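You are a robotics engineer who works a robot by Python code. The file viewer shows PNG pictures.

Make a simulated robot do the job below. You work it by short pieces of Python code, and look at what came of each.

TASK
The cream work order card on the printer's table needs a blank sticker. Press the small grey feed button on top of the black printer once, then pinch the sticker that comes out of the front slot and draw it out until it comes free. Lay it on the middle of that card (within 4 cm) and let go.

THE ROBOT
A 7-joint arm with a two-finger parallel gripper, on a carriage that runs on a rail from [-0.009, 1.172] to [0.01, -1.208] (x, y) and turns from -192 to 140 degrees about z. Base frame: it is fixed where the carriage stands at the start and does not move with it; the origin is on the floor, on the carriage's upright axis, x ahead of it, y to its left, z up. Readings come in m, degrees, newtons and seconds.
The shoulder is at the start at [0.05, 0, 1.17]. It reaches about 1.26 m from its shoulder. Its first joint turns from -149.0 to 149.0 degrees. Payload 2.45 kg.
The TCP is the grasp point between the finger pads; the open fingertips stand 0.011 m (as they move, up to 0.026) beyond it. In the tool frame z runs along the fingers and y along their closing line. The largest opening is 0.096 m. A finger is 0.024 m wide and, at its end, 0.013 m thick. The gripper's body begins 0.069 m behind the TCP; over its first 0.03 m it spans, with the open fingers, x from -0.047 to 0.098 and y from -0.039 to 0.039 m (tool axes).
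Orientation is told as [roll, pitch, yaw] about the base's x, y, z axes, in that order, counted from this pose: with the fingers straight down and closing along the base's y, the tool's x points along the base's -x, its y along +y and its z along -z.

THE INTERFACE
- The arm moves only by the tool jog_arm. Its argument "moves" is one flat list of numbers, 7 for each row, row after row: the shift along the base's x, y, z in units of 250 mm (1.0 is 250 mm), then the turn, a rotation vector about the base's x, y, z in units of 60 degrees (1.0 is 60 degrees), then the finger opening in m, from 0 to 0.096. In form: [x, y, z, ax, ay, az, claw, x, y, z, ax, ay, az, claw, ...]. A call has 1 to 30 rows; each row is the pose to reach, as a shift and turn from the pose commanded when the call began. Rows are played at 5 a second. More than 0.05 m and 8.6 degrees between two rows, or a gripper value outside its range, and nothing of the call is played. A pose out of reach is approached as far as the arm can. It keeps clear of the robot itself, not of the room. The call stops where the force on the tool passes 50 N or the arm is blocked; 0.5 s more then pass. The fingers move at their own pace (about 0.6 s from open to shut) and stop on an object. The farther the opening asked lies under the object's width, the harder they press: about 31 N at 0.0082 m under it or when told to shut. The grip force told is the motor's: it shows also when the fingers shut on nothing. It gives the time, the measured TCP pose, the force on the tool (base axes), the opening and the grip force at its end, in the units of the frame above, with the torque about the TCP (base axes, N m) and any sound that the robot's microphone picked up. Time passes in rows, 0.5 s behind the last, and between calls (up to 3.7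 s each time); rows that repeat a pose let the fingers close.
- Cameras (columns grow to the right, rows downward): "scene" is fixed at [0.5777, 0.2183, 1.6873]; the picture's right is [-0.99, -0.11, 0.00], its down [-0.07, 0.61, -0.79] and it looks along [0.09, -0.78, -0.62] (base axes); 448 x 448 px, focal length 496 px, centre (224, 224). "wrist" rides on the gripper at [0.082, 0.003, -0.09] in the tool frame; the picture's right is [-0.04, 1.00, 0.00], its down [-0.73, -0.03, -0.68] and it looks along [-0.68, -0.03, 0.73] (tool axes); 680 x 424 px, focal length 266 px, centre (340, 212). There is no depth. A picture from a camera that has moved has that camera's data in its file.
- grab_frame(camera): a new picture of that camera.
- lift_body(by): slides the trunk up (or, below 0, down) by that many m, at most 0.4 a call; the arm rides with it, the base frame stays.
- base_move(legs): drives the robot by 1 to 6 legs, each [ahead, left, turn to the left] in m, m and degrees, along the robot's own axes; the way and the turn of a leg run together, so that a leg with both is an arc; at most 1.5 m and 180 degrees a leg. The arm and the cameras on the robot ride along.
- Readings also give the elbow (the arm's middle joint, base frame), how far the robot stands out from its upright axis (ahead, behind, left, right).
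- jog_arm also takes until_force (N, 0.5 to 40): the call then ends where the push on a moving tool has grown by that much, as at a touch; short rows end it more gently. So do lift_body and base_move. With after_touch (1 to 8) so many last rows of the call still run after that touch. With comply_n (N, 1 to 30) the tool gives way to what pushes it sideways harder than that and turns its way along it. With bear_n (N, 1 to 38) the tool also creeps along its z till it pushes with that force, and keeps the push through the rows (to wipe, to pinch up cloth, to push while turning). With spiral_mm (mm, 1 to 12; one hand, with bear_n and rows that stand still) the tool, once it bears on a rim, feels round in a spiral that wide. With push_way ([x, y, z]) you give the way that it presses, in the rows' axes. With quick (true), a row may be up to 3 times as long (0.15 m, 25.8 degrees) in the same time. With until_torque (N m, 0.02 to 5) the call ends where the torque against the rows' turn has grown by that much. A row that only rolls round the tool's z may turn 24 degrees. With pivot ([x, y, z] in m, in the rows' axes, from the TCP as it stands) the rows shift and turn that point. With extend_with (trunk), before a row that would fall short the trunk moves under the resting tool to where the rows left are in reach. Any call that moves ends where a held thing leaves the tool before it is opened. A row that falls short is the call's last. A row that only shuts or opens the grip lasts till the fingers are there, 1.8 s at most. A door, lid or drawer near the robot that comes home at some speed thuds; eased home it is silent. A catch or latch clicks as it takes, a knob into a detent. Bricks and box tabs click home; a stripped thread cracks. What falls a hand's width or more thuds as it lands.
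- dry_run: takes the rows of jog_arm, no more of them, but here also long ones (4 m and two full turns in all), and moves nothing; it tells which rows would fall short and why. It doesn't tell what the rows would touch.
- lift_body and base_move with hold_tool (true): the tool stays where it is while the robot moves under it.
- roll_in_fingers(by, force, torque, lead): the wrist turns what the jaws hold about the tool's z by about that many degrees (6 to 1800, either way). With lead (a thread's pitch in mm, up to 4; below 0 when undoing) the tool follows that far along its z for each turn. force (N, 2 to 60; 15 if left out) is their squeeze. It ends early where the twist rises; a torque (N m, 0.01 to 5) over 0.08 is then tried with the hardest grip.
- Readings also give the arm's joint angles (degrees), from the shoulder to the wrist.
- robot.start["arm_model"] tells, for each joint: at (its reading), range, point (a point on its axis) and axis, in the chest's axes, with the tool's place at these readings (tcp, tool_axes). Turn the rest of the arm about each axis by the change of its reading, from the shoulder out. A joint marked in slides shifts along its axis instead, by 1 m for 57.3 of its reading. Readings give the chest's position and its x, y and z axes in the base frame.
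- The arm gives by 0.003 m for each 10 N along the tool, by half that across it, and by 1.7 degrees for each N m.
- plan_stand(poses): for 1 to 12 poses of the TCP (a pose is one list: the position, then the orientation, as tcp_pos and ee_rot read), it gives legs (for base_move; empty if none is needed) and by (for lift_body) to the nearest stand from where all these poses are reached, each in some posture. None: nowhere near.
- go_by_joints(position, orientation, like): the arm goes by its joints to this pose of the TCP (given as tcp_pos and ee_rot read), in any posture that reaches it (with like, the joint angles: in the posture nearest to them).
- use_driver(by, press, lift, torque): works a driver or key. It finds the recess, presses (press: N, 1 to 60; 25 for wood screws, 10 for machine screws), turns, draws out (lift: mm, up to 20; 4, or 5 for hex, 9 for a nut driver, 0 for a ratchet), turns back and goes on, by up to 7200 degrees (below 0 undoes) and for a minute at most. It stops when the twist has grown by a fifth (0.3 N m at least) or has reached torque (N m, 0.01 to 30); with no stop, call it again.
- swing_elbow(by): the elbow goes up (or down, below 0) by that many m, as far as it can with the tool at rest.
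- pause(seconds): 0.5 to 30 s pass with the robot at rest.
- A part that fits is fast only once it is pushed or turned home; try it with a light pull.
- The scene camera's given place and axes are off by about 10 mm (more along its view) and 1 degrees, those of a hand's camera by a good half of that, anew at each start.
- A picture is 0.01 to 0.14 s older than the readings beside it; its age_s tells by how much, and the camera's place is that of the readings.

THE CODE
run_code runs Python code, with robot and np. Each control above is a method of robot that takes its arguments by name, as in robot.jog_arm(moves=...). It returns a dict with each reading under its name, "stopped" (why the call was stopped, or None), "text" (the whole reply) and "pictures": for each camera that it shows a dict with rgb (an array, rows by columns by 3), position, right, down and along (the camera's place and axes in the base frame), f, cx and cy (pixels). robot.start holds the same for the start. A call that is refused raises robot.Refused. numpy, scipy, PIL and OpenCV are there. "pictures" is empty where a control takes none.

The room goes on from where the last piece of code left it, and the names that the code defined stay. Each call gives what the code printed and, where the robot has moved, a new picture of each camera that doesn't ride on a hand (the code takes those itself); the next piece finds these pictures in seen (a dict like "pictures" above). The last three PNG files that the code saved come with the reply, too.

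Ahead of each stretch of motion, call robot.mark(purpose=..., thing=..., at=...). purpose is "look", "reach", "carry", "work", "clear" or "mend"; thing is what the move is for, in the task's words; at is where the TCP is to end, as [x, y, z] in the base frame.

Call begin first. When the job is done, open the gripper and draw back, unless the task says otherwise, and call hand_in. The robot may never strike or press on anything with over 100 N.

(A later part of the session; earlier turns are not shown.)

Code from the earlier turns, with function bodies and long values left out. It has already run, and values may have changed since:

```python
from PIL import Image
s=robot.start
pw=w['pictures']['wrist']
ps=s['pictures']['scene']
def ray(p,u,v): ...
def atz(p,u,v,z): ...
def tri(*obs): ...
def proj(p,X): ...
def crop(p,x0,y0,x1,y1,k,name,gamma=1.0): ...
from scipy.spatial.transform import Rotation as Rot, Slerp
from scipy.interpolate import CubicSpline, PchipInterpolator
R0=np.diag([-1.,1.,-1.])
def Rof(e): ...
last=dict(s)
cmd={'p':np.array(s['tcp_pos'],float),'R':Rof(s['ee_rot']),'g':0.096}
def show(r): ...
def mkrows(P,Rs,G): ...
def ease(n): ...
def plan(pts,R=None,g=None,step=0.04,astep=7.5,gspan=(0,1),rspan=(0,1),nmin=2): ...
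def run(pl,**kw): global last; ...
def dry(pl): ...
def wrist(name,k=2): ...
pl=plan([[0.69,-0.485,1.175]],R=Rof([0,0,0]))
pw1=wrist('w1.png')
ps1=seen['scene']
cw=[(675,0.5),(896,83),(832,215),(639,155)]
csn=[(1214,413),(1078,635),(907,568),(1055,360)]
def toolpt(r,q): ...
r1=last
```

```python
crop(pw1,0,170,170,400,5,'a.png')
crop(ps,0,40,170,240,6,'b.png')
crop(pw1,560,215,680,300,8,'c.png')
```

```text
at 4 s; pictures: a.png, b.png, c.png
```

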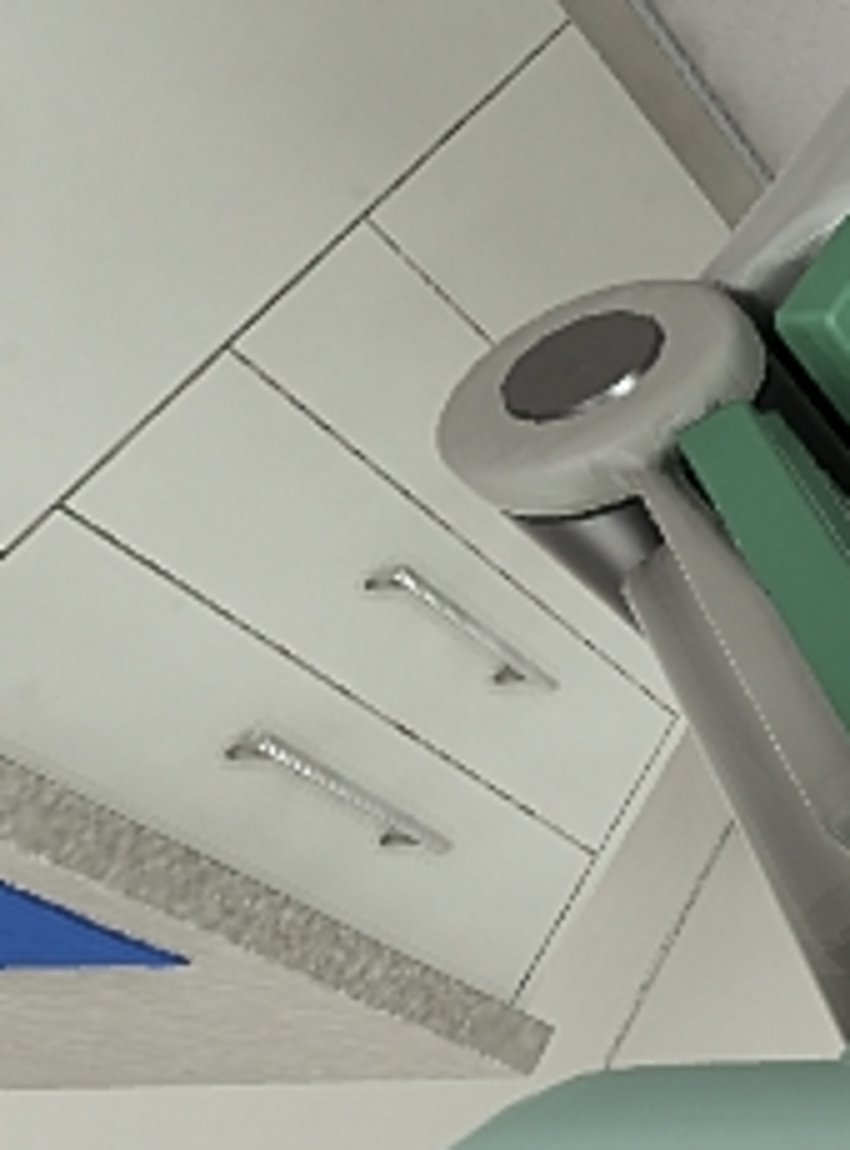

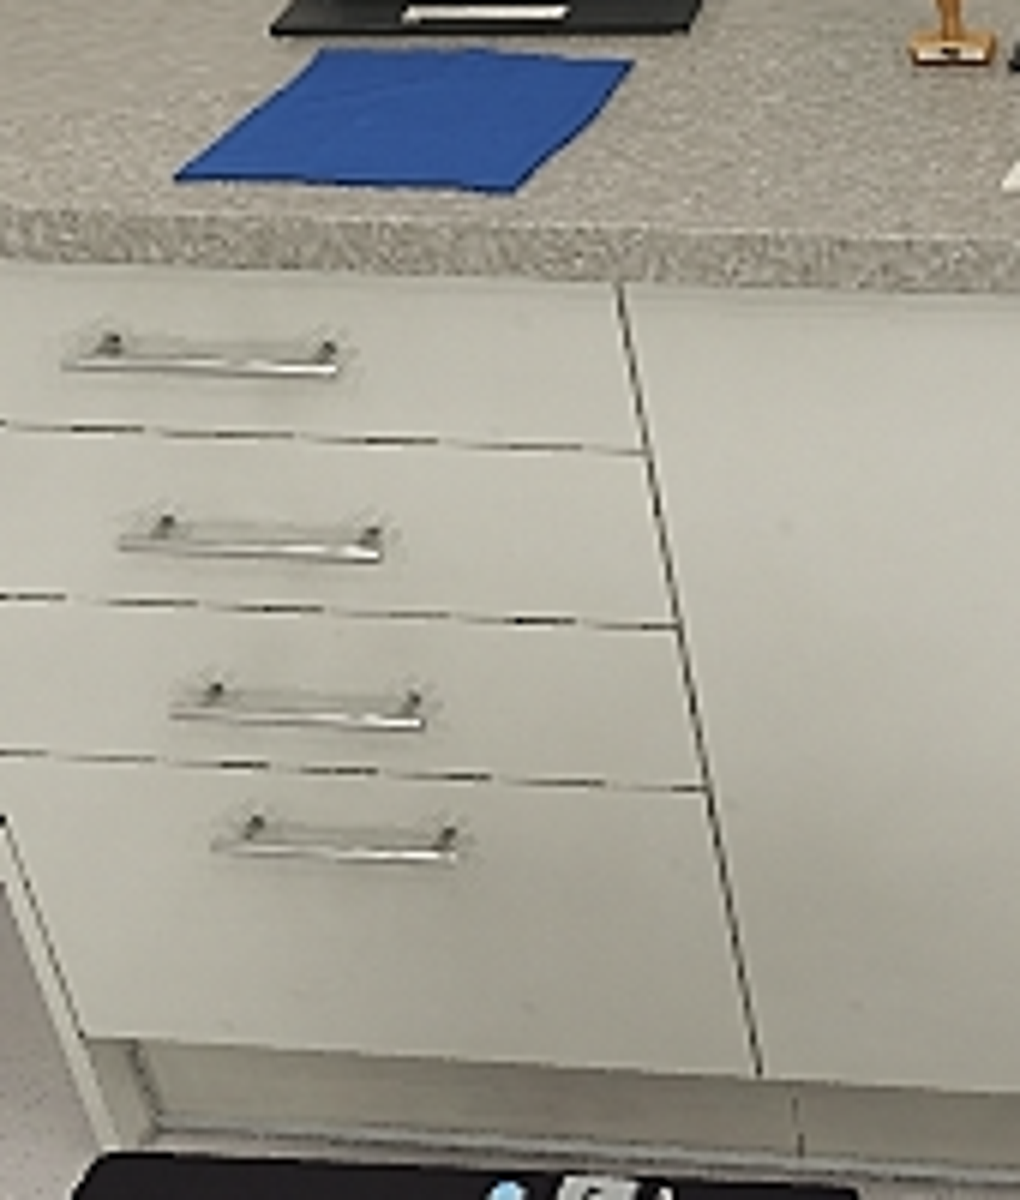

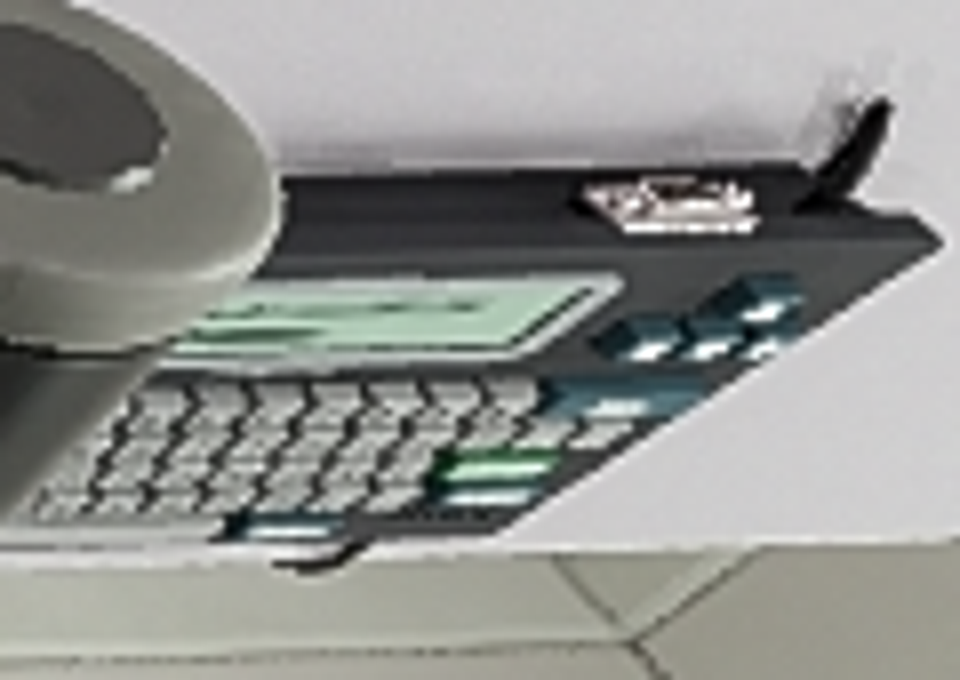

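```python
from scipy.optimize import least_squares
pw0=pw
views={'s':(ps,'s'),'w0':(pw0,'w'),'w1':(pw1,'w')}
def corr(p,d):
    M=np.array([p['right'],p['down'],p['along']]).T
    q=dict(p); q['position']=p['position']+M@d[:3]
    M2=M@Rot.from_rotvec(d[3:6]).as_matrix()
    q['right'],q['down'],q['along']=M2.T
    return q
obs={
'j1':[('w1',12,271.2),('s',107.8,115.5)],
'j2':[('w1',45.8,239.2),('s',113.2,144.5),('w0',90,367.5)],
'j3':[('w1',73.2,212.6),('s',117.8,171.7),('w0',112.5,330.5)],
'j4':[('w1',114.2,174),('s',126.8,219.7)],
'cloth':[('w1',38.4,362.4),('s',28.7,70)],
'mid':[('w1',32.5,68.5),('s',221.7,226),('w0',101.5,182.5)],
'rgt':[('w0',20.5,46.5),('s',321,232.3)],
'tc':[('s',270.8,268),('w0',367.3,325)],
'c0':[('w1',337.5,0.2),('s',242.8,292.6),('w0',419,340)],
'c1':[('w1',448,41.5),('s',215.6,337)],
'c2':[('w1',416,107.5),('s',181.4,323.6)],
'c3':[('w1',319.5,77.5),('s',211,282)],
'btn':[('w1',385.3,288.7),('s',99.2,239.3)],
'led':[('w1',384.4,299.1),('s',84.4,239.1)],
'kb':[('w1',677.8,245.3),('w0',653,409.3)],
'kbl':[('w1',644,241),('w0',627.5,404.5)],
}
known=[('w1',toolpt(r1,(0.011,-0.048,0.011)),218.8,157.2,2.0),('w1',toolpt(r1,(-0.011,-0.048,0.011)),236,200.7,2.0),
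('w1',toolpt(r1,(0.011,0.048,0.011)),456.2,148.2,2.0),('w1',toolpt(r1,(-0.011,0.048,0.011)),443.5,192.7,2.0),
('s',toolpt(r1,(0,0.056,0.011)),216.7,216.7,1.5),('s',toolpt(s,(0,0.056,0.011)),425.5,264.5,1.5)]
samez=[['c0','c1','c2','c3','tc']]
vert=[['j1','j2','j3','j4']]
def BA(useknown=True,verbose=True):
    names=list(obs)
    X0=np.array([tri(*[(views[v][0],a,b) for v,a,b in obs[n]])[0] for n in names])
    def res(x):
        D={'s':x[:6],'w':x[6:12]};X=dict(zip(names,x[12:].reshape(-1,3)))
        C={k:corr(p,D[t]) for k,(p,t) in views.items()}
        out=list(x[:6]/[.01,.01,.02,.0175,.0175,.0175])+list(x[6:12]/[.006,.006,.012,.011,.011,.011])
        for n in names:
            for v,a,b in obs[n]: out+=list((proj(C[v],X[n])-[a,b])/0.7)
        if useknown:
            for v,P,a,b,sg in known: out+=list((proj(C[v],P)-[a,b])/sg)
        for g in samez:
            for n in g[1:]: out.append((X[n][2]-X[g[0]][2])/0.001)
        for g in vert:
            for n in g[1:]: out+=list((X[n][:2]-X[g[0]][:2])/0.002)
        return np.array(out)
    o=least_squares(res,np.r_[np.zeros(12),X0.ravel()],loss='soft_l1',f_scale=2,x_scale=0.01)
    x=o.x;D={'s':x[:6],'w':x[6:12]};X=dict(zip(names,x[12:].reshape(-1,3)))
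    C={k:corr(p,D[t]) for k,(p,t) in views.items()}
    print('cost',o.cost,'scene',x[:3],np.degrees(x[3:6]),'wrist',x[6:9],np.degrees(x[9:12]))
    if verbose:
        for n in names: print(n,X[n],[np.round(proj(C[v],X[n])-[a,b],1).tolist() for v,a,b in obs[n]])
        for v,P,a,b,sg in known: print(v,np.round(proj(C[v],P)-[a,b],1))
    return D,X,C
D,X,C=BA(False)
D,X,C=BA(True)
```

```text
cost 313.9761195557801 scene [ 0.0044  0.007  -0.011 ] [-0.8156 -1.268   0.3707] wrist [-0.002   0.0022  0.0012] [ 0.3403  0.3989 -0.3754]
j1 [ 1.275  -1.5247  0.7775] [[-0.7, -0.0], [0.3, 0.9]]
j2 [ 1.2747 -1.5246  0.6516] [[-1.4, 1.4], [-0.0, -0.7], [25.7, -26.6]]
j3 [ 1.2744 -1.5249  0.5195] [[-0.6, 1.9], [0.3, -1.3], [21.9, -20.8]]
j4 [ 1.2738 -1.5257  0.2501] [[1.8, 0.2], [0.2, -0.9]]
cloth [ 1.5806 -1.5508  0.938 ] [[-0.7, 0.5], [-0.5, 3.1]]
mid [ 0.8474 -1.6357  0.1642] [[0.9, -1.9], [-1.4, -2.1], [-0.4, 0.1]]
rgt [ 0.3558 -1.61    0.118 ] [[-0.7, 0.7], [0.3, 8.8]]
tc [ 0.5795 -0.5671  0.9199] [[0.1, 0.1], [-0.0, 0.1]]
c0 [ 0.6346 -0.4867  0.92  ] [[0.7, -0.2], [-0.1, 0.1], [-1.3, 0.4]]
c1 [ 0.6745 -0.366   0.92  ] [[0.0, 0.3], [0.7, 0.1]]
c2 [ 0.7467 -0.39    0.9204] [[-0.2, 0.2], [0.3, 0.5]]
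c3 [ 0.7068 -0.5115  0.92  ] [[0.1, -0.3], [-0.5, -0.3]]
btn [ 0.9005 -0.4373  1.0888] [[0.1, -0.3], [-0.2, -0.4]]
led [ 0.9287 -0.4359  1.0871] [[0.0, -0.0], [-0.0, -0.0]]
kb [1.0133 0.1387 0.9383] [[-0.6, -0.1], [0.8, 0.1]]
kbl [1.0104 0.0829 0.9288] [[-0.3, -0.0], [0.4, 0.0]]
w1 [20.5 15.3]
w1 [15.4  7.6]
w1 [-6.3 19.1]
w1 [-4.4 11.5]
s [-8.6  0.4]
s [-7.6 -0.9]
cost 319.8957076207468 scene [-0.0066  0.0075 -0.0115] [-1.0514 -1.4318  0.0109] wrist [0.0004 0.0066 0.0144] [ 0.248   0.6413 -0.1714]
j1 [ 1.3048 -1.5444  0.7544] [[-0.5, 0.0], [0.4, 0.6]]
j2 [ 1.3045 -1.5443  0.6251] [[-1.3, 1.3], [0.0, -0.7], [24.7, -29.0]]
j3 [ 1.3043 -1.5445  0.4896] [[-0.7, 1.8], [0.3, -1.2], [20.9, -23.2]]
j4 [ 1.3036 -1.5453  0.2142] [[1.3, 0.2], [0.1, -0.8]]
cloth [ 1.6163 -1.5715  0.9193] [[-0.6, 0.4], [-0.4, 1.9]]
mid [ 0.864  -1.6321  0.1492] [[0.7, -1.4], [-1.1, -1.7], [-0.3, 0.0]]
rgt [ 0.3711 -1.6091  0.0998] [[-0.7, 0.7], [0.3, 9.9]]
tc [ 0.5922 -0.5643  0.9143] [[0.2, 0.3], [-0.1, 0.4]]
c0 [ 0.6474 -0.4832  0.9146] [[0.4, -0.2], [-0.1, 0.4], [-1.0, 0.4]]
c1 [ 0.6872 -0.3625  0.9147] [[-0.0, 0.2], [0.4, 0.2]]
c2 [ 0.7594 -0.3863  0.9149] [[-0.2, 0.2], [0.3, 0.5]]
c3 [ 0.7194 -0.5076  0.9146] [[0.0, -0.2], [-0.4, -0.1]]
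btn [ 0.9148 -0.4341  1.082 ] [[0.1, -0.2], [-0.1, -0.3]]
led [ 0.9432 -0.4327  1.0802] [[-0.0, 0.0], [0.0, 0.1]]
kb [1.0241 0.1397 0.9373] [[-0.5, -0.1], [0.6, 0.1]]
kbl [1.0213 0.0842 0.9275] [[-0.2, -0.0], [0.2, 0.0]]
w1 [ 1.1 -0.6]
w1 [-0.3 -2.5]
w1 [0.1 1.7]
w1 [0.1 0. ]
s [-0.7 -2. ]
s [-0.8 -2. ]
at 4 s; pictures: none, as the robot has not moved
```

```python
obs['j1']=[('w1',12,271.2),('s',107.8,115.5),('w0',90,367.5)]
obs['j2']=[('w1',45.8,239.2),('s',113.2,144.5),('w0',112.5,330.5)]
obs['j3']=[('w1',73.2,212.6),('s',117.8,171.7)]
def proj(p,X):
    d=np.array(X)-p['position']; z=d@p['along']
    a=np.array([d@p['right'],d@p['down']])/z
    a=a*(1+p.get('k1',0)*(a@a))
    return np.array([p['cx'],p['cy']])+p['f']*a
def ray(p,u,v):
    b=np.array([u-p['cx'],v-p['cy']])/p['f'];a=b.copy()
    for _ in range(30): a=b/(1+p.get('k1',0)*(a@a))
    d=np.array(p['along'])+np.array(p['right'])*a[0]+np.array(p['down'])*a[1]
    return np.array(p['position'],float), d/np.linalg.norm(d)
def corr(p,d):
    M=np.array([p['right'],p['down'],p['along']]).T
    q=dict(p); q['position']=p['position']+M@d[:3]
    M2=M@Rot.from_rotvec(d[3:6]).as_matrix()
    q['right'],q['down'],q['along']=M2.T
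    q['f']=p['f']*(1+d[6]);q['k1']=d[7]
    return q
def BA(useknown=True,verbose=True,sf=0.02,sk=0.05):
    names=list(obs)
    X0=np.array([tri(*[(views[v][0],a,b) for v,a,b in obs[n]])[0] for n in names])
    def res(x):
        D={'s':x[:8],'w':x[8:16]};X=dict(zip(names,x[16:].reshape(-1,3)))
        C={k:corr(p,D[t]) for k,(p,t) in views.items()}
        out=list(x[:8]/[.01,.01,.02,.0175,.0175,.0175,sf,sk])+list(x[8:16]/[.006,.006,.012,.011,.011,.011,sf,sk])
        for n in names:
            for v,a,b in obs[n]: out+=list((proj(C[v],X[n])-[a,b])/0.7)
        if useknown:
            for v,P,a,b,sg in known: out+=list((proj(C[v],P)-[a,b])/sg)
        for g in samez:
            for n in g[1:]: out.append((X[n][2]-X[g[0]][2])/0.001)
        for g in vert:
            for n in g[1:]: out+=list((X[n][:2]-X[g[0]][:2])/0.002)
        return np.array(out)
    o=least_squares(res,np.r_[np.zeros(16),X0.ravel()],loss='soft_l1',f_scale=2,x_scale=0.01)
    x=o.x;D={'s':x[:8],'w':x[8:16]};X=dict(zip(names,x[16:].reshape(-1,3)))
    C={k:corr(p,D[t]) for k,(p,t) in views.items()}
    print('cost',o.cost,'scene',x[:3],np.degrees(x[3:6]),x[6:8],'wrist',x[8:11],np.degrees(x[11:14]),x[14:16])
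    if verbose:
        for n in names: print(n,X[n],[np.round(proj(C[v],X[n])-[a,b],1).tolist() for v,a,b in obs[n]])
        for v,P,a,b,sg in known: print(v,np.round(proj(C[v],P)-[a,b],1))
    return D,X,C
D,X,C=BA(True,True,1e-4,1e-4)
D,X,C=BA(False)
D,X,C=BA(True)
```

```text
cost 37.93507439565956 scene [-0.0021  0.0066 -0.0166] [-0.9756 -1.7761  0.069 ] [-0.  0.] wrist [0.0009 0.0056 0.0145] [-0.237   0.3984  0.0913] [ 0. -0.]
j1 [ 1.3477 -1.6215  0.7246] [[-0.4, -0.3], [-0.3, -0.4], [0.3, -0.3]]
j2 [ 1.3477 -1.6215  0.5807] [[-0.2, -0.2], [-0.2, 0.0], [0.2, 0.1]]
j3 [ 1.3476 -1.6216  0.4358] [[0.1, 0.3], [0.2, 0.1]]
j4 [ 1.3474 -1.6217  0.1528] [[0.4, -0.1], [0.0, -0.3]]
cloth [ 1.6508 -1.6198  0.9131] [[-0.1, 0.1], [-0.1, 0.2]]
mid [ 0.871  -1.6462  0.1426] [[0.5, -0.2], [-0.0, -1.7], [0.1, -0.3]]
rgt [ 0.3771 -1.6408  0.0708] [[-0.7, 0.8], [0.3, 10.8]]
tc [ 0.5944 -0.5658  0.916 ] [[0.2, -0.0], [0.0, 0.2]]
c0 [ 0.6495 -0.4834  0.9164] [[-0.2, -0.0], [-0.2, 0.3], [0.1, -0.2]]
c1 [ 0.6896 -0.3629  0.9162] [[0.1, 0.0], [0.0, -0.1]]
c2 [ 0.7616 -0.3868  0.9164] [[-0.1, 0.1], [0.2, 0.2]]
c3 [ 0.7211 -0.5077  0.9163] [[0.0, -0.0], [-0.1, -0.0]]
btn [ 0.9177 -0.4352  1.0828] [[0.0, -0.0], [-0.0, -0.0]]
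led [ 0.9466 -0.434   1.0811] [[-0.1, 0.2], [0.1, 0.2]]
kb [1.025  0.1306 0.9437] [[-0.2, -0.0], [0.2, 0.0]]
kbl [1.022  0.0756 0.934 ] [[0.1, 0.0], [-0.1, -0.0]]
w1 [0.7 0.3]
w1 [-0.3 -2. ]
w1 [0.1 1.2]
w1 [ 0.2 -0.4]
s [-0.3 -0.9]
s [-0.5 -1.2]
cost 32.583782328265066 scene [0.0032 0.0042 0.002 ] [-0.7755 -1.371   0.2806] [-0.0221  0.0058] wrist [-0.0006  0.0018 -0.0004] [-0.2465  0.0425  0.0491] [ 0.0053 -0.0056]
j1 [ 1.3309 -1.6303  0.7396] [[-0.1, -0.2], [-0.2, -0.3], [-0.0, -0.1]]
j2 [ 1.3309 -1.6303  0.5947] [[-0.1, -0.2], [-0.2, 0.2], [-0.1, 0.2]]
j3 [ 1.3308 -1.6304  0.4497] [[0.0, 0.3], [0.3, 0.2]]
j4 [ 1.3307 -1.6305  0.1657] [[0.4, -0.2], [0.0, -0.5]]
cloth [ 1.6384 -1.6344  0.9275] [[-0.1, 0.1], [-0.1, 0.3]]
mid [ 0.8486 -1.6448  0.1657] [[0.8, -0.6], [-0.3, -2.6], [-0.2, -0.1]]
rgt [ 0.3529 -1.618   0.1155] [[-0.6, 0.7], [0.3, 8.9]]
tc [ 0.5816 -0.569   0.9232] [[-0.0, -0.3], [0.1, -0.0]]
c0 [ 0.637  -0.4865  0.9233] [[-0.3, 0.0], [-0.2, 0.1], [0.5, -0.2]]
c1 [ 0.6777 -0.3659  0.9232] [[0.1, 0.1], [0.3, -0.1]]
c2 [ 0.7499 -0.3902  0.9234] [[-0.1, 0.1], [0.2, 0.2]]
c3 [ 0.709  -0.5109  0.9233] [[0.0, -0.1], [-0.3, -0.1]]
btn [ 0.9049 -0.4385  1.0904] [[0.0, -0.0], [-0.0, -0.1]]
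led [ 0.9336 -0.4373  1.0887] [[-0.1, 0.1], [0.1, 0.2]]
kb [1.0124 0.1257 0.951 ] [[-0.0, -0.0], [0.0, 0.0]]
kbl [1.0097 0.0707 0.9409] [[0.2, 0.0], [-0.2, -0.0]]
w1 [19.8 14.7]
w1 [15.1  6.5]
w1 [-8.5 16.8]
w1 [-6.   8.9]
s [-7.1  2.5]
s [-7.8  0.9]
cost 35.811383675031585 scene [-0.0061  0.0064  0.0022] [-1.0125 -1.5863  0.1027] [-0.0194  0.0151] wrist [0.0012 0.0055 0.0138] [-0.2469  0.2949  0.0902] [ 0.0055 -0.0035]
j1 [ 1.349  -1.6258  0.7253] [[-0.1, -0.1], [-0.2, -0.3], [0.1, -0.2]]
j2 [ 1.3491 -1.6257  0.5803] [[-0.1, -0.1], [-0.2, 0.2], [-0.1, 0.1]]
j3 [ 1.3491 -1.6258  0.4347] [[0.0, 0.3], [0.3, 0.2]]
j4 [ 1.3491 -1.6258  0.1497] [[0.4, -0.2], [0.1, -0.5]]
cloth [ 1.654  -1.6269  0.9135] [[-0.1, 0.1], [-0.1, 0.2]]
mid [ 0.867  -1.6411  0.1496] [[0.7, -0.6], [-0.3, -2.3], [-0.1, -0.2]]
rgt [ 0.3707 -1.615   0.0993] [[-0.6, 0.7], [0.3, 9.5]]
tc [ 0.5942 -0.5663  0.9155] [[0.1, -0.2], [0.1, 0.1]]
c0 [ 0.6497 -0.4838  0.9158] [[-0.3, -0.0], [-0.3, 0.2], [0.3, -0.1]]
c1 [ 0.69   -0.3633  0.9157] [[0.0, 0.0], [0.1, -0.0]]
c2 [ 0.7623 -0.3873  0.9159] [[-0.1, 0.1], [0.1, 0.2]]
c3 [ 0.7216 -0.508   0.9158] [[0.0, -0.1], [-0.2, -0.1]]
btn [ 0.9177 -0.4358  1.0826] [[-0.0, 0.0], [0.0, 0.0]]
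led [ 0.9465 -0.4345  1.0808] [[-0.1, 0.2], [0.1, 0.3]]
kb [1.0248 0.1294 0.944 ] [[-0.1, -0.0], [0.1, 0.0]]
kbl [1.022  0.0744 0.9339] [[0.1, 0.0], [-0.2, -0.0]]
w1 [0.8 0.4]
w1 [-0.2 -2. ]
w1 [-0.1  1.3]
w1 [ 0.2 -0.4]
s [ 0.1 -0.8]
s [-0.3 -1.3]
at 4 s; pictures: none, as the robot has not moved
```

```python
obs.pop('rgt')
D,X,C=BA(True,True,1e-4,1e-4)
am=s['arm_model'];chest=np.array(s['chest position'])
def fk(q):
    p=np.array(am['tcp']);M=np.array(am['tool_axes']).T;w=np.array(am['point'][5])
    for i in range(6,-1,-1):
        d=q[i]-am['at'][i];a=np.array(am['axis'][i]);a/=np.linalg.norm(a);c=np.array(am['point'][i])
        if am['slides'][i]: p=p+a*d/57.3; w=w+a*d/57.3
        else:
            Q=Rot.from_rotvec(a*np.radians(d)).as_matrix();p=c+Q@(p-c);M=Q@M
            if i<5: w=c+Q@(w-c)
    return p+chest,M,w+chest
def ik(p,R,q0):
    def f(q):
        a,M,_=fk(q);return np.r_[(a-p)*100,Rot.from_matrix(M@(R.as_matrix()@R0).T).as_rotvec()*30,(q[2]-q[3])*.1]
    return least_squares(f,q0).x
def Rp(pitch,yaw,az=0): return Rot.from_euler('z',az,degrees=True)*Rot.from_euler('y',-pitch,degrees=True)*Rot.from_euler('z',yaw,degrees=True)
for yaw in (90,-90):
    q=np.array(last['joint angles'])
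    for p,pi,y in [((0.8,-0.46,1.16),0,yaw/2),((0.918,-0.435,1.14),0,yaw),((0.8,-0.4,1.14),30,yaw),((0.74,-0.37,1.05),60,yaw),((0.78,-0.35,0.98),80,yaw),((0.70,-0.35,0.98),80,yaw),((0.68,-0.43,0.95),50,yaw)]:
        q=ik(np.array(p),Rp(pi,y),q);print(yaw,p,pi,np.round(q),fk(q)[2])
Cs=C['s'];Cw=C['w1']
print('front corners',atz(Cs,130,378.5,0.916),atz(Cs,152.5,298,0.916),atz(Cw,364,161,0.916),atz(Cw,502,151,0.916))
print('top',tri((Cw,375,245),(Cs,143,238.5)))
print('slot end',tri((Cw,398.5,186),(Cs,146,283)))
```

```text
cost 7.78015915207689 scene [-0.0032  0.0085 -0.0173] [-0.8522 -1.7604 -0.2078] [-0.  0.] wrist [0.0008 0.0055 0.0144] [-0.2634  0.4557  0.137 ] [ 0. -0.]
j1 [ 1.3507 -1.6238  0.7227] [[-0.4, 0.0], [0.0, -0.2], [0.3, -0.4]]
j2 [ 1.3507 -1.6239  0.5784] [[-0.3, 0.0], [-0.1, 0.3], [0.2, 0.1]]
j3 [ 1.3505 -1.624   0.4332] [[-0.0, 0.5], [0.2, 0.4]]
j4 [ 1.3501 -1.6241  0.1497] [[0.1, 0.1], [-0.2, -0.0]]
cloth [ 1.6612 -1.6305  0.9084] [[-0.0, 0.0], [-0.0, 0.0]]
mid [ 0.8715 -1.6445  0.1424] [[0.3, -0.2], [-0.1, -0.8], [0.1, -0.2]]
tc [ 0.5946 -0.5659  0.9163] [[0.2, 0.3], [-0.1, 0.4]]
c0 [ 0.6496 -0.4832  0.9167] [[-0.2, -0.0], [-0.2, 0.5], [0.1, -0.1]]
c1 [ 0.6896 -0.3627  0.9166] [[0.1, -0.0], [-0.1, -0.2]]
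c2 [ 0.7616 -0.3865  0.9167] [[-0.0, 0.1], [0.2, 0.1]]
c3 [ 0.7211 -0.5074  0.9167] [[-0.0, 0.0], [-0.0, 0.0]]
btn [ 0.9189 -0.4348  1.0821] [[0.1, -0.1], [-0.1, -0.2]]
led [ 0.9478 -0.4335  1.0803] [[0.0, -0.0], [-0.0, -0.0]]
kb [1.0245 0.1303 0.9451] [[-0.1, -0.0], [0.1, 0.0]]
kbl [1.0215 0.0753 0.9353] [[0.1, 0.0], [-0.1, -0.0]]
w1 [0.6 0.5]
w1 [-0.3 -1.8]
w1 [0.1 1.3]
w1 [ 0.1 -0.4]
s [ 0.3 -0.9]
s [-0.4 -0.2]
90 (0.8, -0.46, 1.16) 0 [  31.  103.   13.   13.    0. -103.  -77.] [ 0.8    -0.46    1.3766]
90 (0.918, -0.435, 1.14) 0 [  27.  101.   15.   15.    0. -101. -117.] [ 0.918  -0.435   1.3566]
90 (0.8, -0.4, 1.14) 30 [  32.  102.    9.    9.   16.  -76. -122.] [ 0.6917 -0.4     1.3276]
90 (0.74, -0.37, 1.05) 60 [  36.   89.    5.    5.   47.  -45. -147.] [ 0.5524 -0.37    1.1583]
90 (0.78, -0.35, 0.98) 80 [  34.   76.    5.    5.   93.  -34. -190.] [ 0.5667 -0.35    1.0176]
90 (0.7, -0.35, 0.98) 80 [  39.   75.    3.    3.   93.  -38. -192.] [ 0.4867 -0.35    1.0176]
90 (0.68, -0.43, 0.95) 50 [  43.   83.    5.    5.   43.  -50. -151.] [ 0.5141 -0.43    1.0892]
-90 (0.8, -0.46, 1.16) 0 [  31.  103.   13.   13.    0. -103.   14.] [ 0.8    -0.46    1.3766]
-90 (0.918, -0.435, 1.14) 0 [  27.  101.   15.   15.    0. -101.   63.] [ 0.918  -0.435   1.3566]
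-90 (0.8, -0.4, 1.14) 30 [ 32. 102.   9.   9.  16. -76.  58.] [ 0.6917 -0.4     1.3276]
-90 (0.74, -0.37, 1.05) 60 [ 36.  89.   5.   5.  47. -45.  33.] [ 0.5524 -0.37    1.1583]
-90 (0.78, -0.35, 0.98) 80 [ 34.  76.   5.   5.  93. -34. -10.] [ 0.5667 -0.35    1.0176]
-90 (0.7, -0.35, 0.98) 80 [ 39.  75.   3.   3.  93. -38. -12.] [ 0.4867 -0.35    1.0176]
-90 (0.68, -0.43, 0.95) 50 [ 43.  83.   5.   5.  43. -50.  29.] [ 0.5141 -0.43    1.0892]
front corners [ 0.829  -0.2524  0.916 ] [ 0.8365 -0.4474  0.916 ] [ 0.8393 -0.4512  0.916 ] [ 0.8303 -0.2508  0.916 ]
top (array([ 0.8386, -0.4514,  1.0781]), [0.0006, 0.0006])
slot end (array([ 0.831 , -0.4144,  0.9934]), [0.0021, 0.0021])
at 4 s; pictures: none, as the robot has not moved
```

```python
pl=plan([[0.83,-0.452,1.165],[0.917,-0.435,1.134]],R=Rp(0,-87.5),g=0.0,gspan=(0,0.6))
dry(pl)
robot.mark(purpose='reach',thing='small grey feed button',at=[0.917,-0.435,1.134])
r2=run(pl)
pw2=wrist('w2.png')
ps2=robot.grab_frame(camera='scene')['pictures']['scene']
crop(ps2,60,170,150,260,10,'b.png',0.7)
C2=corr(pw2,D['w'])
print('btn pred',proj(C2,X['btn'])*2,'led',proj(C2,X['led'])*2,'tip',[proj(C2,toolpt(r2,(0.012,0,z)))*2 for z in (0.011,0.026)])
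```

```text
17 every row is in reach
{'t': 7.6, 'tcp_pos': [0.917, -0.4348, 1.1341], 'ee_rot': [-0.2, 0.1, -87.4], 'contact_force': [-0.7, -0.1, 0.1], 'moment': [-0.01, 0.02, -0.01], 'grip_width': 0.0, 'grip_force': 25.2, 'joint angles': [26.6, 100.5, 15.1, 15.1, 0.0, -100.8, 60.7], 'stopped': None}
btn pred [680.2391 270.5761] led [785.5715 264.0346] tip [array([669.377 , 310.6737]), array([669.9423, 275.0971])]
at 8 s; pictures: scene, w2.png, b.png
```

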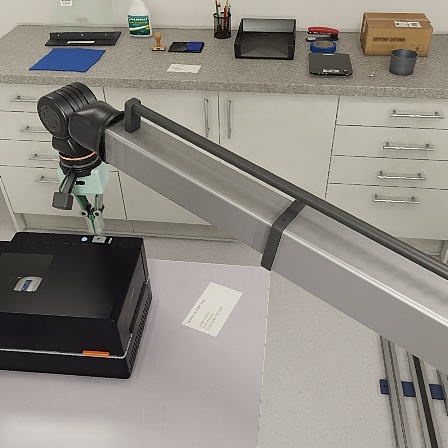

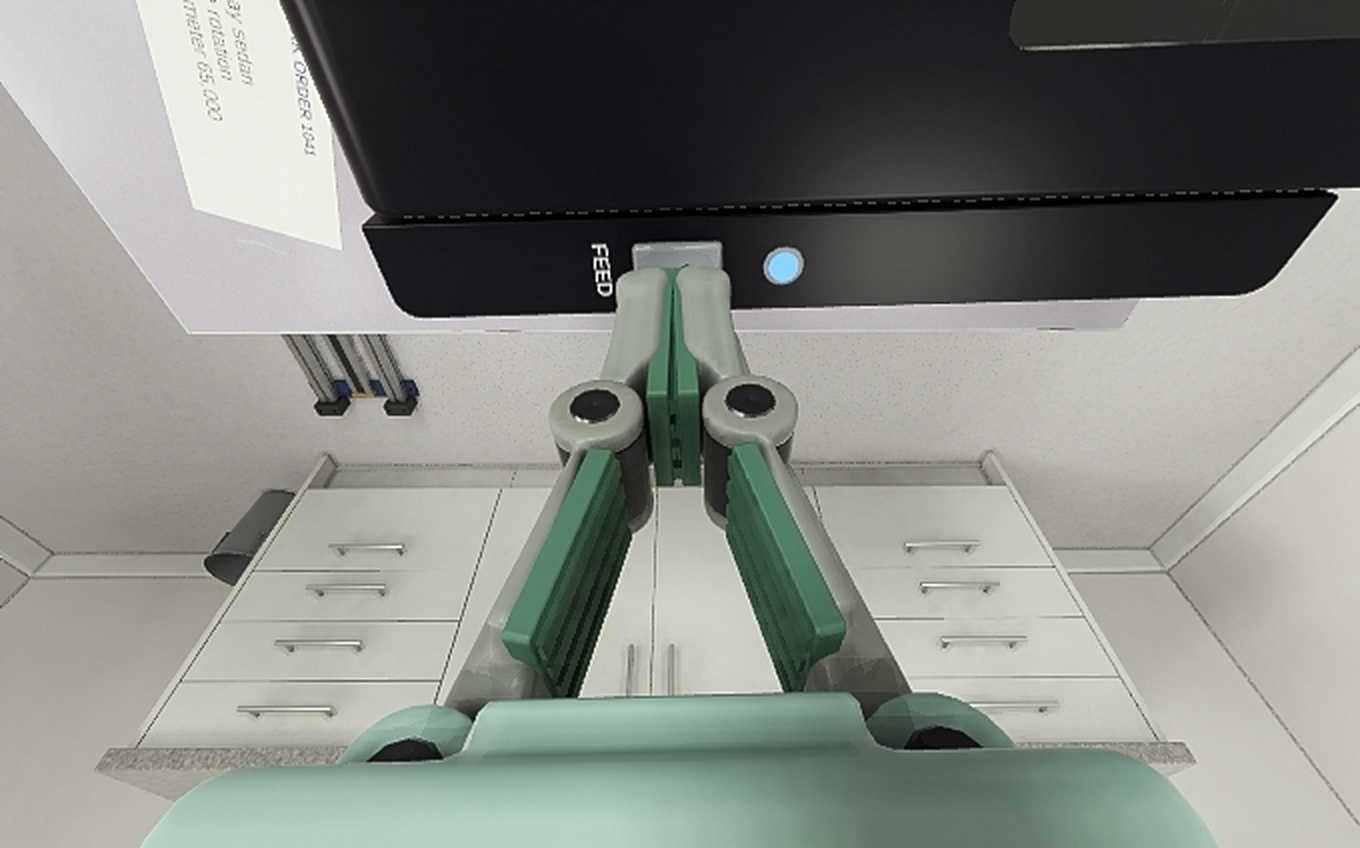

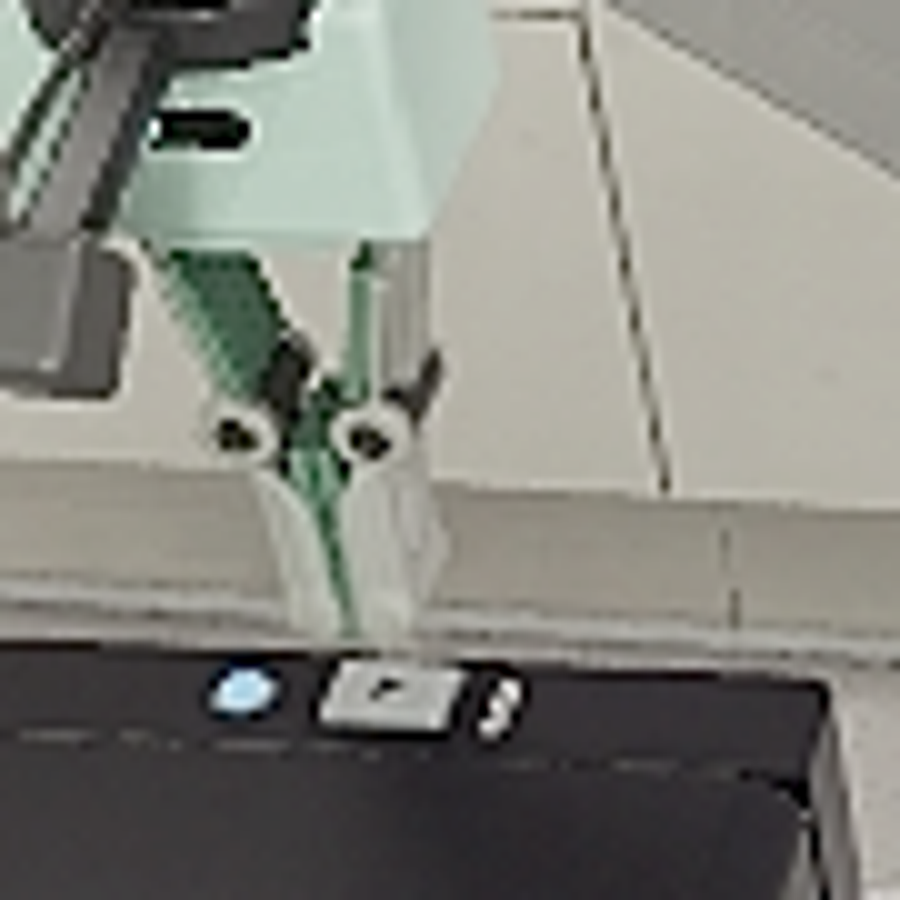

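```python
views['w2']=(pw2,'w')
obs['led'].append(('w2',391.6,133))
obs['c3'].append(('w2',171,125.2)); obs['c0'].append(('w2',96.6,104))
obs['tc'].append(('w2',94.3,166.3))
obs['mid'].append(('w2',328.5,243.5))
obs['j4'].append(('w2',407.8,243.5))
obs['j3'].append(('w2',414.5,284)) if False else None
D,X,C=BA(True,True,1e-4,1e-4)
zb=X['btn'][2]
print([atz(C['w2'],u/2,v/2,zb) for u,v in [(633,244),(722,242)]])
print([atz(C['w1'],350+u/7,140+v/7,zb) for u,v in [(198,998),(296,994),(294,1078),(200,1082)]])
print('tip', tri((C['w2'],337.3,133.5),(C['s'],95,233.7)), toolpt(r2,(0.012,0,0.026)))
```

```text
cost 10.151948090948544 scene [-0.0027  0.0068 -0.0164] [-0.9442 -1.79   -0.1898] [-0.  0.] wrist [0.0005 0.0054 0.0142] [-0.2819  0.5363  0.2114] [ 0. -0.]
j1 [ 1.3517 -1.6242  0.7207] [[-0.4, 0.1], [-0.1, -0.2], [0.4, -0.4]]
j2 [ 1.3517 -1.6242  0.5762] [[-0.3, 0.1], [-0.2, 0.3], [0.2, -0.1]]
j3 [ 1.3516 -1.6244  0.4303] [[-0.1, 0.5], [0.2, 0.5]]
j4 [ 1.3516 -1.6243  0.1468] [[0.0, 0.2], [-0.2, -0.0], [-0.5, -0.1]]
cloth [ 1.6612 -1.6303  0.9067] [[-0.0, 0.0], [-0.0, 0.0]]
mid [ 0.8698 -1.6385  0.1436] [[0.2, -0.5], [0.2, -0.7], [0.4, -0.2], [0.8, 0.7]]
tc [ 0.5952 -0.5658  0.9164] [[-0.0, 0.2], [-0.1, 0.5], [-0.2, 0.1]]
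c0 [ 0.6494 -0.483   0.9172] [[-0.4, -0.1], [-0.1, 0.5], [0.2, -0.2], [0.2, -0.1]]
c1 [ 0.6895 -0.3624  0.9171] [[0.0, -0.0], [-0.0, -0.1]]
c2 [ 0.7614 -0.3862  0.9172] [[-0.1, 0.1], [0.2, 0.2]]
c3 [ 0.7211 -0.5072  0.9171] [[-0.1, 0.1], [-0.0, 0.0], [-0.1, -0.1]]
btn [ 0.9185 -0.4348  1.0826] [[0.1, -0.1], [-0.1, -0.2]]
led [ 0.9471 -0.4336  1.081 ] [[-0.1, 0.0], [0.1, -0.1], [0.0, -0.1]]
kb [1.0239 0.1298 0.947 ] [[-0.1, -0.0], [0.1, 0.0]]
kbl [1.0208 0.0749 0.9371] [[0.1, 0.0], [-0.1, -0.0]]
w1 [1.1 0.8]
w1 [ 0.1 -1.6]
w1 [-0.   1.5]
w1 [ 0.1 -0.4]
s [ 0.2 -0.7]
s [-0.3 -0.2]
[array([ 0.9063, -0.4271,  1.0826]), array([ 0.9297, -0.4263,  1.0826])]
[array([ 0.9046, -0.4444,  1.0826]), array([ 0.9042, -0.4277,  1.0826]), array([ 0.9319, -0.4253,  1.0826]), array([ 0.9325, -0.4423,  1.0826])]
tip (array([ 0.9172, -0.4211,  1.1075]), [0.0001, 0.0001]) [ 0.9164 -0.4228  1.1081]
at 8 s; pictures: none, as the robot has not moved
```

```python
zs=[1.129,1.124,1.119,1.115,1.112]+list(np.arange(1.110,1.0985,-0.0016))
zs+= [zs[-1]+0.008,zs[-1]+0.024,zs[-1]+0.042]
P=[np.array([0.918,-0.435,z]) for z in zs]
robot.mark(purpose='work',thing='small grey feed button',at=[0.918,-0.435,1.105])
r3=run((P,[cmd['R']]*len(P),[0.0]*len(P)),until_force=6,after_touch=3)
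print(r3['text'])
pw3=wrist('w3.png')
ps3=robot.grab_frame(camera='scene')['pictures']['scene']
crop(ps3,80,220,260,390,6,'b.png',0.8)
```

```text
t: 11.3
tcp_pos: [0.9186, -0.4346, 1.1519]
ee_rot: [-0.2, 0.1, -87.4]
contact_force: [-0.8, -0.2, -0.3]
moment: [0.01, -0.01, 0.0]
grip_width: 0.0
grip_force: 25.3
joint angles: [26.6, 101.5, 15.2, 15.2, 0.0, -101.7, 60.7]
elbow: [0.8302, -0.3906, 1.3479]
joints allow a turn about the tool's z of: [110.0, -230.0]
a touch in row 11; it went on from row 14
trunk travel left (down, up): [-0.675, 0.035]
robot x, y, heading: [-0.0008, 0.001, 0.0]
stands out: [0.969, 0.267, 1.383, 1.419]
chest position: [0.0003, -0.0007, 1.1703]
chest axes: [[1.0, 0.0, 0.0], [0.0, 1.0, 0.0], [0.0, 0.0, 1.0]]
heard: click
t: 11.3
tcp_pos: [0.9186, -0.4346, 1.1519]
ee_rot: [-0.2, 0.1, -87.4]
contact_force: [-0.8, -0.2, -0.3]
moment: [0.01, -0.01, 0.0]
grip_width: 0.0
grip_force: 25.3
joint angles: [26.6, 101.5, 15.2, 15.2, 0.0, -101.7, 60.7]
elbow: [0.8302, -0.3906, 1.3479]
joints allow a turn about the tool's z of: [110.0, -230.0]
a touch in row 11; it went on from row 14
trunk travel left (down, up): [-0.675, 0.035]
robot x, y, heading: [-0.0008, 0.001, 0.0]
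stands out: [0.969, 0.267, 1.383, 1.419]
chest position: [0.0003, -0.0007, 1.1703]
chest axes: [[1.0, 0.0, 0.0], [0.0, 1.0, 0.0], [0.0, 0.0, 1.0]]
heard: click
at 11 s; pictures: scene, w3.png, b.png
```

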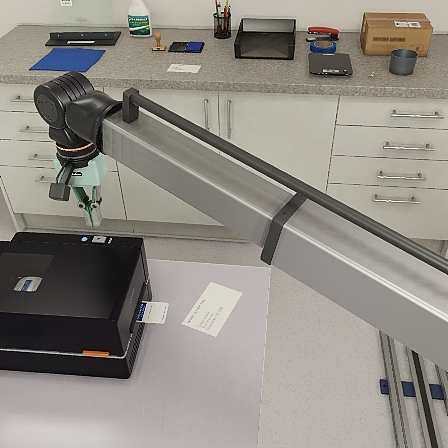

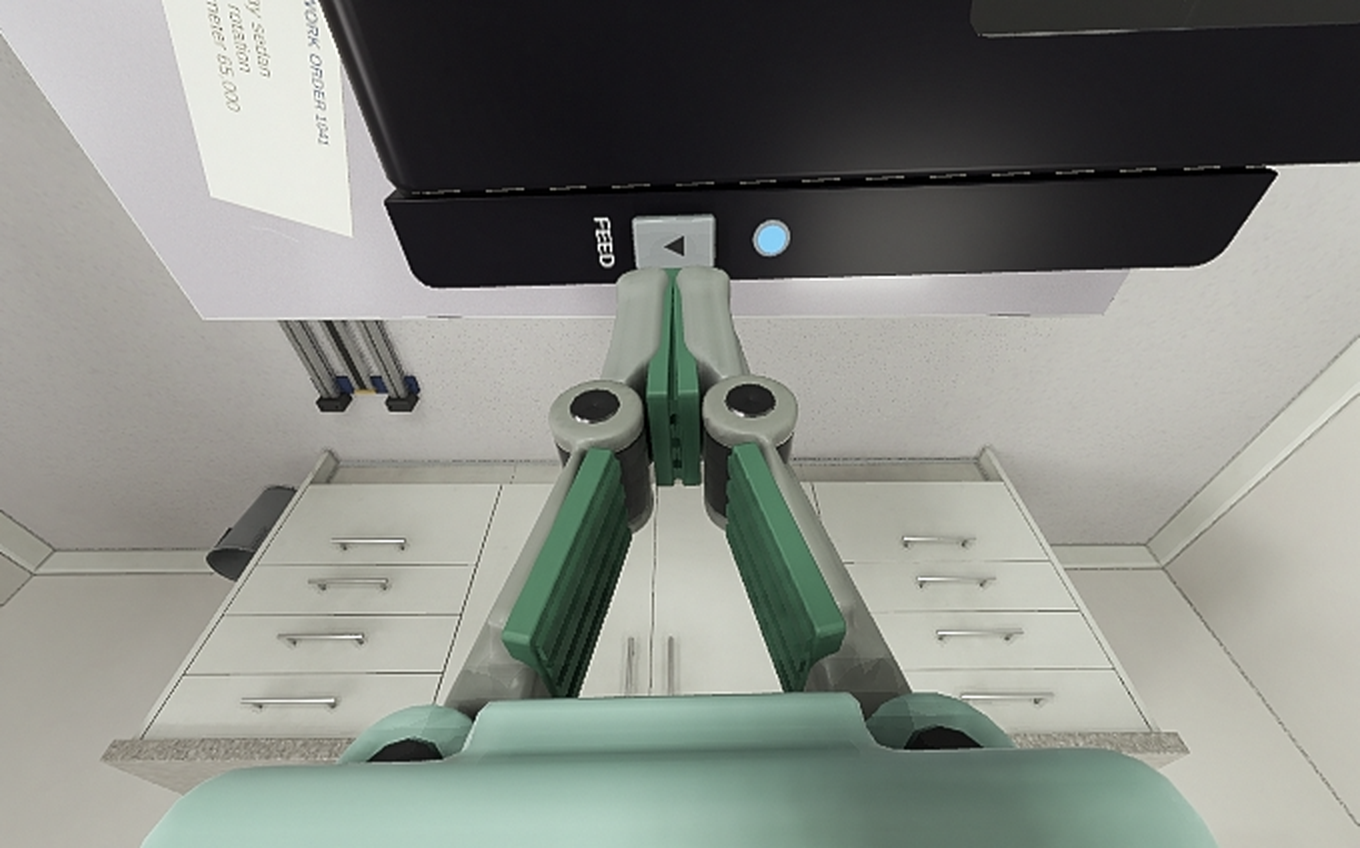

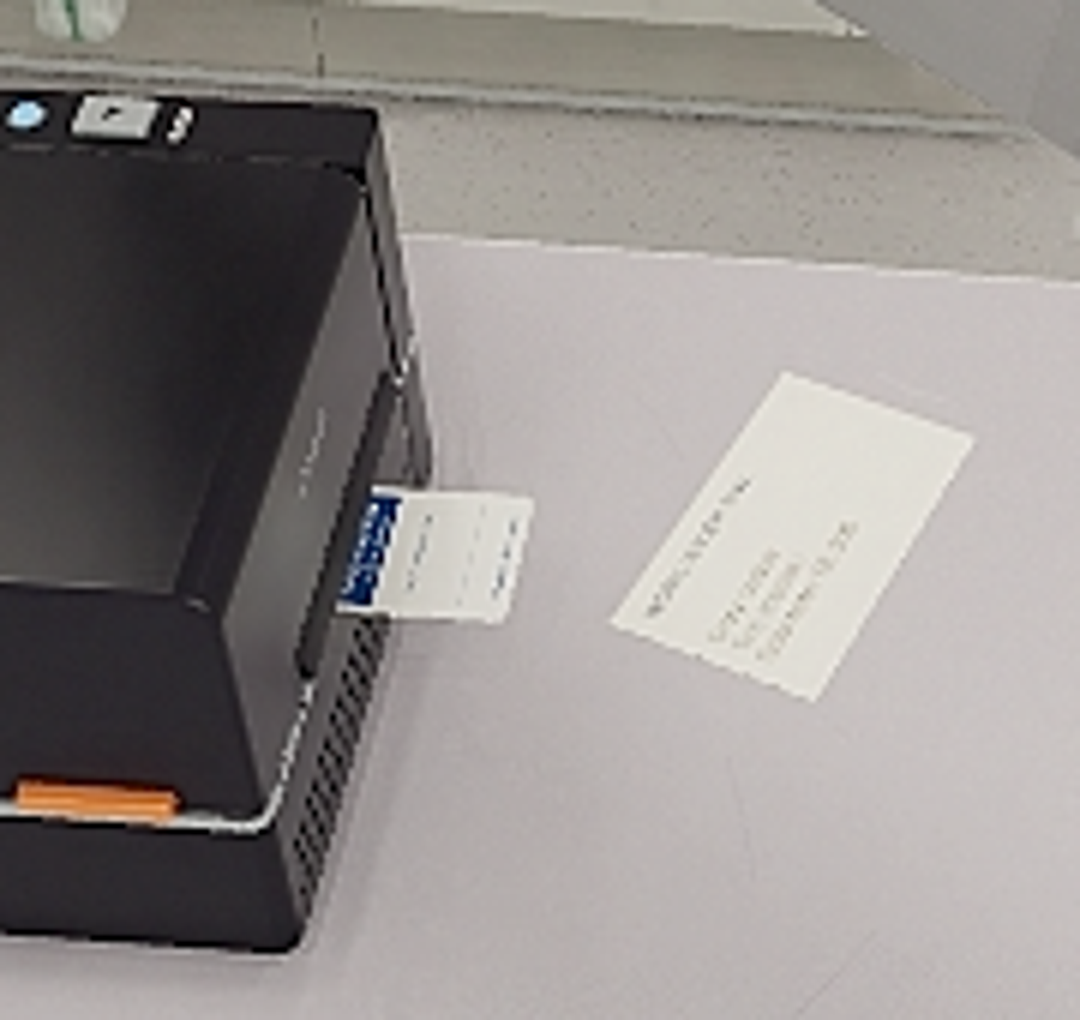

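```python
ps3b=robot.grab_frame(camera='scene')['pictures']['scene']
crop(ps3b,125,290,185,335,20,'b.png',1.0)
Cs=C['s']
for z in (0.97,0.98,0.99):
    print(z,[atz(Cs,80+u/6,220+v/6,z) for u,v in [(373,487),(534,496),(503,624),(337,611)]])
def atx(p,u,v,x):
    o,d=ray(p,u,v); return o+d*(x-o[0])/d[0]
print('silver line',atz(C['w1'],350+200/7,140+328/7,0.98),tri((C['w1'],350+130/7,140+345/7),(Cs,60+715/8,220+455/8)))
for u,v in [(200,328),(340,318),(340,340),(660,292),(500,385)]:
    print(u,v,atx(C['w1'],350+u/7,140+v/7,0.8365))
```

```text
0.97 [array([ 0.8365, -0.3896,  0.97  ]), array([ 0.7837, -0.392 ,  0.97  ]), array([ 0.7816, -0.3394,  0.97  ]), array([ 0.8342, -0.3382,  0.97  ])]
0.98 [array([ 0.8329, -0.3809,  0.98  ]), array([ 0.7808, -0.3833,  0.98  ]), array([ 0.7788, -0.3314,  0.98  ]), array([ 0.8307, -0.3302,  0.98  ])]
0.99 [array([ 0.8294, -0.3723,  0.99  ]), array([ 0.778 , -0.3747,  0.99  ]), array([ 0.776 , -0.3235,  0.99  ]), array([ 0.8271, -0.3223,  0.99  ])]
silver line [ 0.8393 -0.4364  0.98  ] (array([ 0.8385, -0.4487,  0.9804]), [0.0032, 0.0032])
200 328 [ 0.8365 -0.437   0.9835]
340 318 [ 0.8365 -0.4108  0.9819]
340 340 [ 0.8365 -0.412   0.9885]
660 292 [ 0.8365 -0.3503  0.9773]
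500 385 [ 0.8365 -0.3861  1.0028]
at 11 s; pictures: b.png
```

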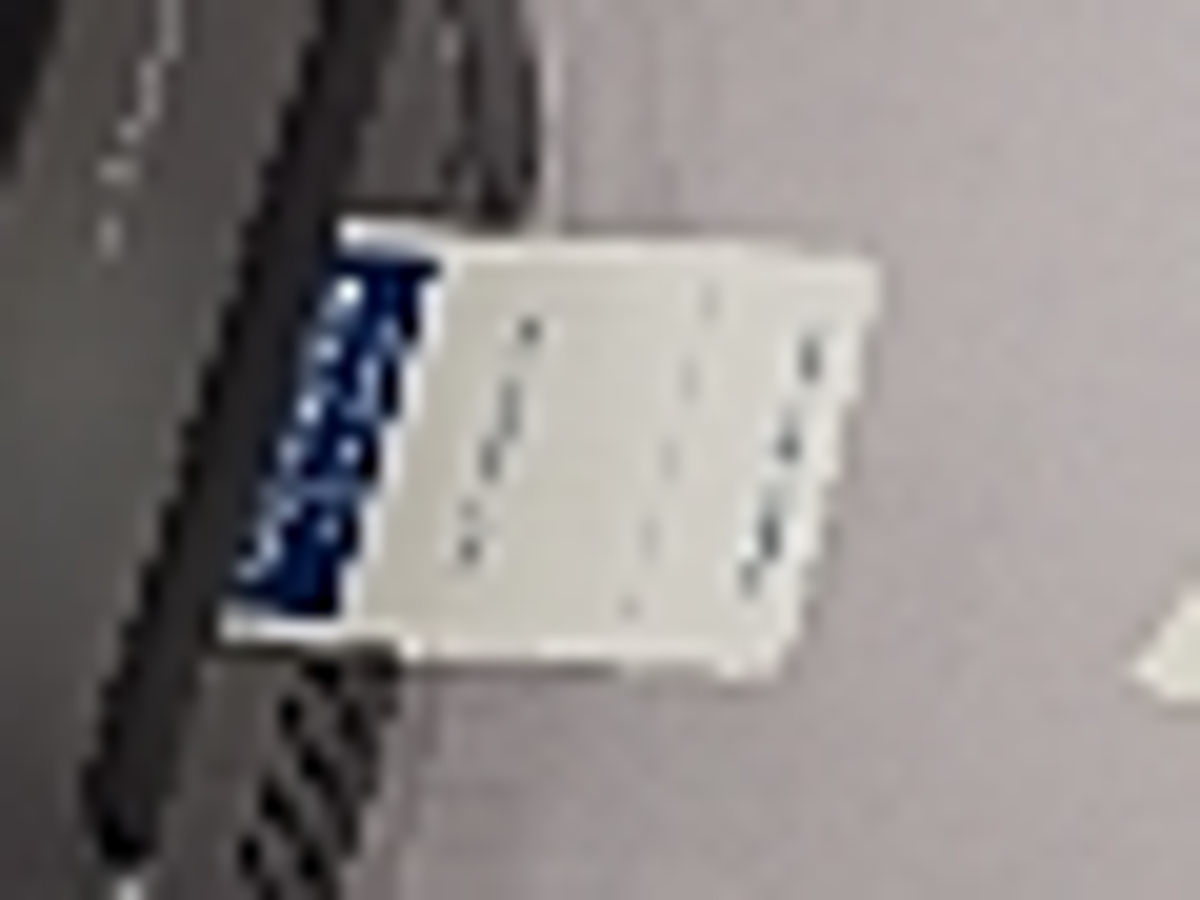

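```python
Rg=Rp(86,-90,2.6)
pl=plan([[0.83,-0.41,1.150],[0.745,-0.372,1.075],[0.728,-0.356,0.988]],R=Rg,g=0.03,gspan=(0.2,0.7),rspan=(0.0,0.95),step=0.035,astep=7.0)
for p,R,g in zip(*pl):
    M=R.as_matrix()@R0
    print(p, 'tip',p+M@[0,-g/2-0.013,0.026],p+M@[0,g/2+0.013,0.026],'wrist',p+M@[0,0,-0.217])
dry(pl)
```

```text
[ 0.912  -0.4331  1.1519] tip [ 0.8998 -0.4336  1.1255] [ 0.9257 -0.4324  1.1263] wrist [ 0.9057 -0.4337  1.3688]
[ 0.9025 -0.4308  1.1518] tip [ 0.8915 -0.4313  1.1249] [ 0.9174 -0.4301  1.1269] wrist [ 0.8859 -0.4319  1.3682]
[ 0.8903 -0.4278  1.1517] tip [ 0.881  -0.4282  1.1242] [ 0.9068 -0.427   1.1278] wrist [ 0.8604 -0.4295  1.3666]
[ 0.876  -0.424   1.1515] tip [ 0.8688 -0.4243  1.1233] [ 0.8942 -0.4232  1.1288] wrist [ 0.8301 -0.4265  1.3636]
[ 0.8601 -0.4196  1.1511] tip [ 0.8554 -0.4198  1.1224] [ 0.8802 -0.4186  1.1301] wrist [ 0.796  -0.4228  1.3584]
[ 0.8433 -0.4144  1.1506] tip [ 0.8399 -0.4146  1.1209] [ 0.8668 -0.4134  1.1322] wrist [ 0.7593 -0.4185  1.3506]
[ 0.8262 -0.4087  1.1497] tip [ 0.8242 -0.4087  1.1189] [ 0.8533 -0.4074  1.1349] wrist [ 0.7217 -0.4137  1.3398]
[ 0.8081 -0.4019  1.1438] tip [ 0.8078 -0.4018  1.1118] [ 0.8383 -0.4005  1.1333] wrist [ 0.683  -0.4078  1.3211]
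[ 0.7893 -0.3943  1.1318] tip [ 0.7911 -0.3941  1.0985] [ 0.8222 -0.3927  1.1264] wrist [ 0.6447 -0.401   1.2935]
[ 0.7718 -0.3865  1.1156] tip [ 0.7759 -0.3863  1.0811] [ 0.8065 -0.3849  1.1157] wrist [ 0.6094 -0.3941  1.2594]
[ 0.7572 -0.3794  1.0976] tip [ 0.7641 -0.3791  1.0619] [ 0.793  -0.3778  1.1034] wrist [ 0.5794 -0.3876  1.2217]
[ 0.7471 -0.3735  1.08  ] tip [ 0.7569 -0.3731  1.0435] [ 0.783  -0.3719  1.0917] wrist [ 0.5566 -0.3823  1.1835]
[ 0.7411 -0.369   1.064 ] tip [ 0.7544 -0.3684  1.0282] [ 0.7758 -0.3674  1.0799] wrist [ 0.5407 -0.3782  1.1468]
[ 0.7362 -0.3652  1.0476] tip [ 0.7529 -0.3644  1.0133] [ 0.7692 -0.3637  1.0668] wrist [ 0.5287 -0.3747  1.1106]
[ 0.7325 -0.3621  1.0317] tip [ 0.7521 -0.3612  0.9989] [ 0.7636 -0.3607  1.0537] wrist [ 0.5203 -0.3718  1.0764]
[ 0.73   -0.3597  1.0171] tip [ 0.7521 -0.3587  0.9859] [ 0.7595 -0.3584  1.0415] wrist [ 0.5151 -0.3695  1.0458]
[ 0.7287 -0.358   1.0047] tip [ 0.7526 -0.3569  0.9749] [ 0.7566 -0.3567  1.0308] wrist [ 0.5124 -0.3678  1.02  ]
[ 0.7281 -0.3568  0.9949] tip [ 0.7521 -0.3557  0.9651] [ 0.756  -0.3555  1.021 ] wrist [ 0.5119 -0.3666  1.01  ]
[ 0.728 -0.356  0.988] tip [ 0.752  -0.3549  0.9583] [ 0.7559 -0.3547  1.0141] wrist [ 0.5118 -0.3658  1.0031]
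19 every row is in reach
at 11 s; pictures: scene
```

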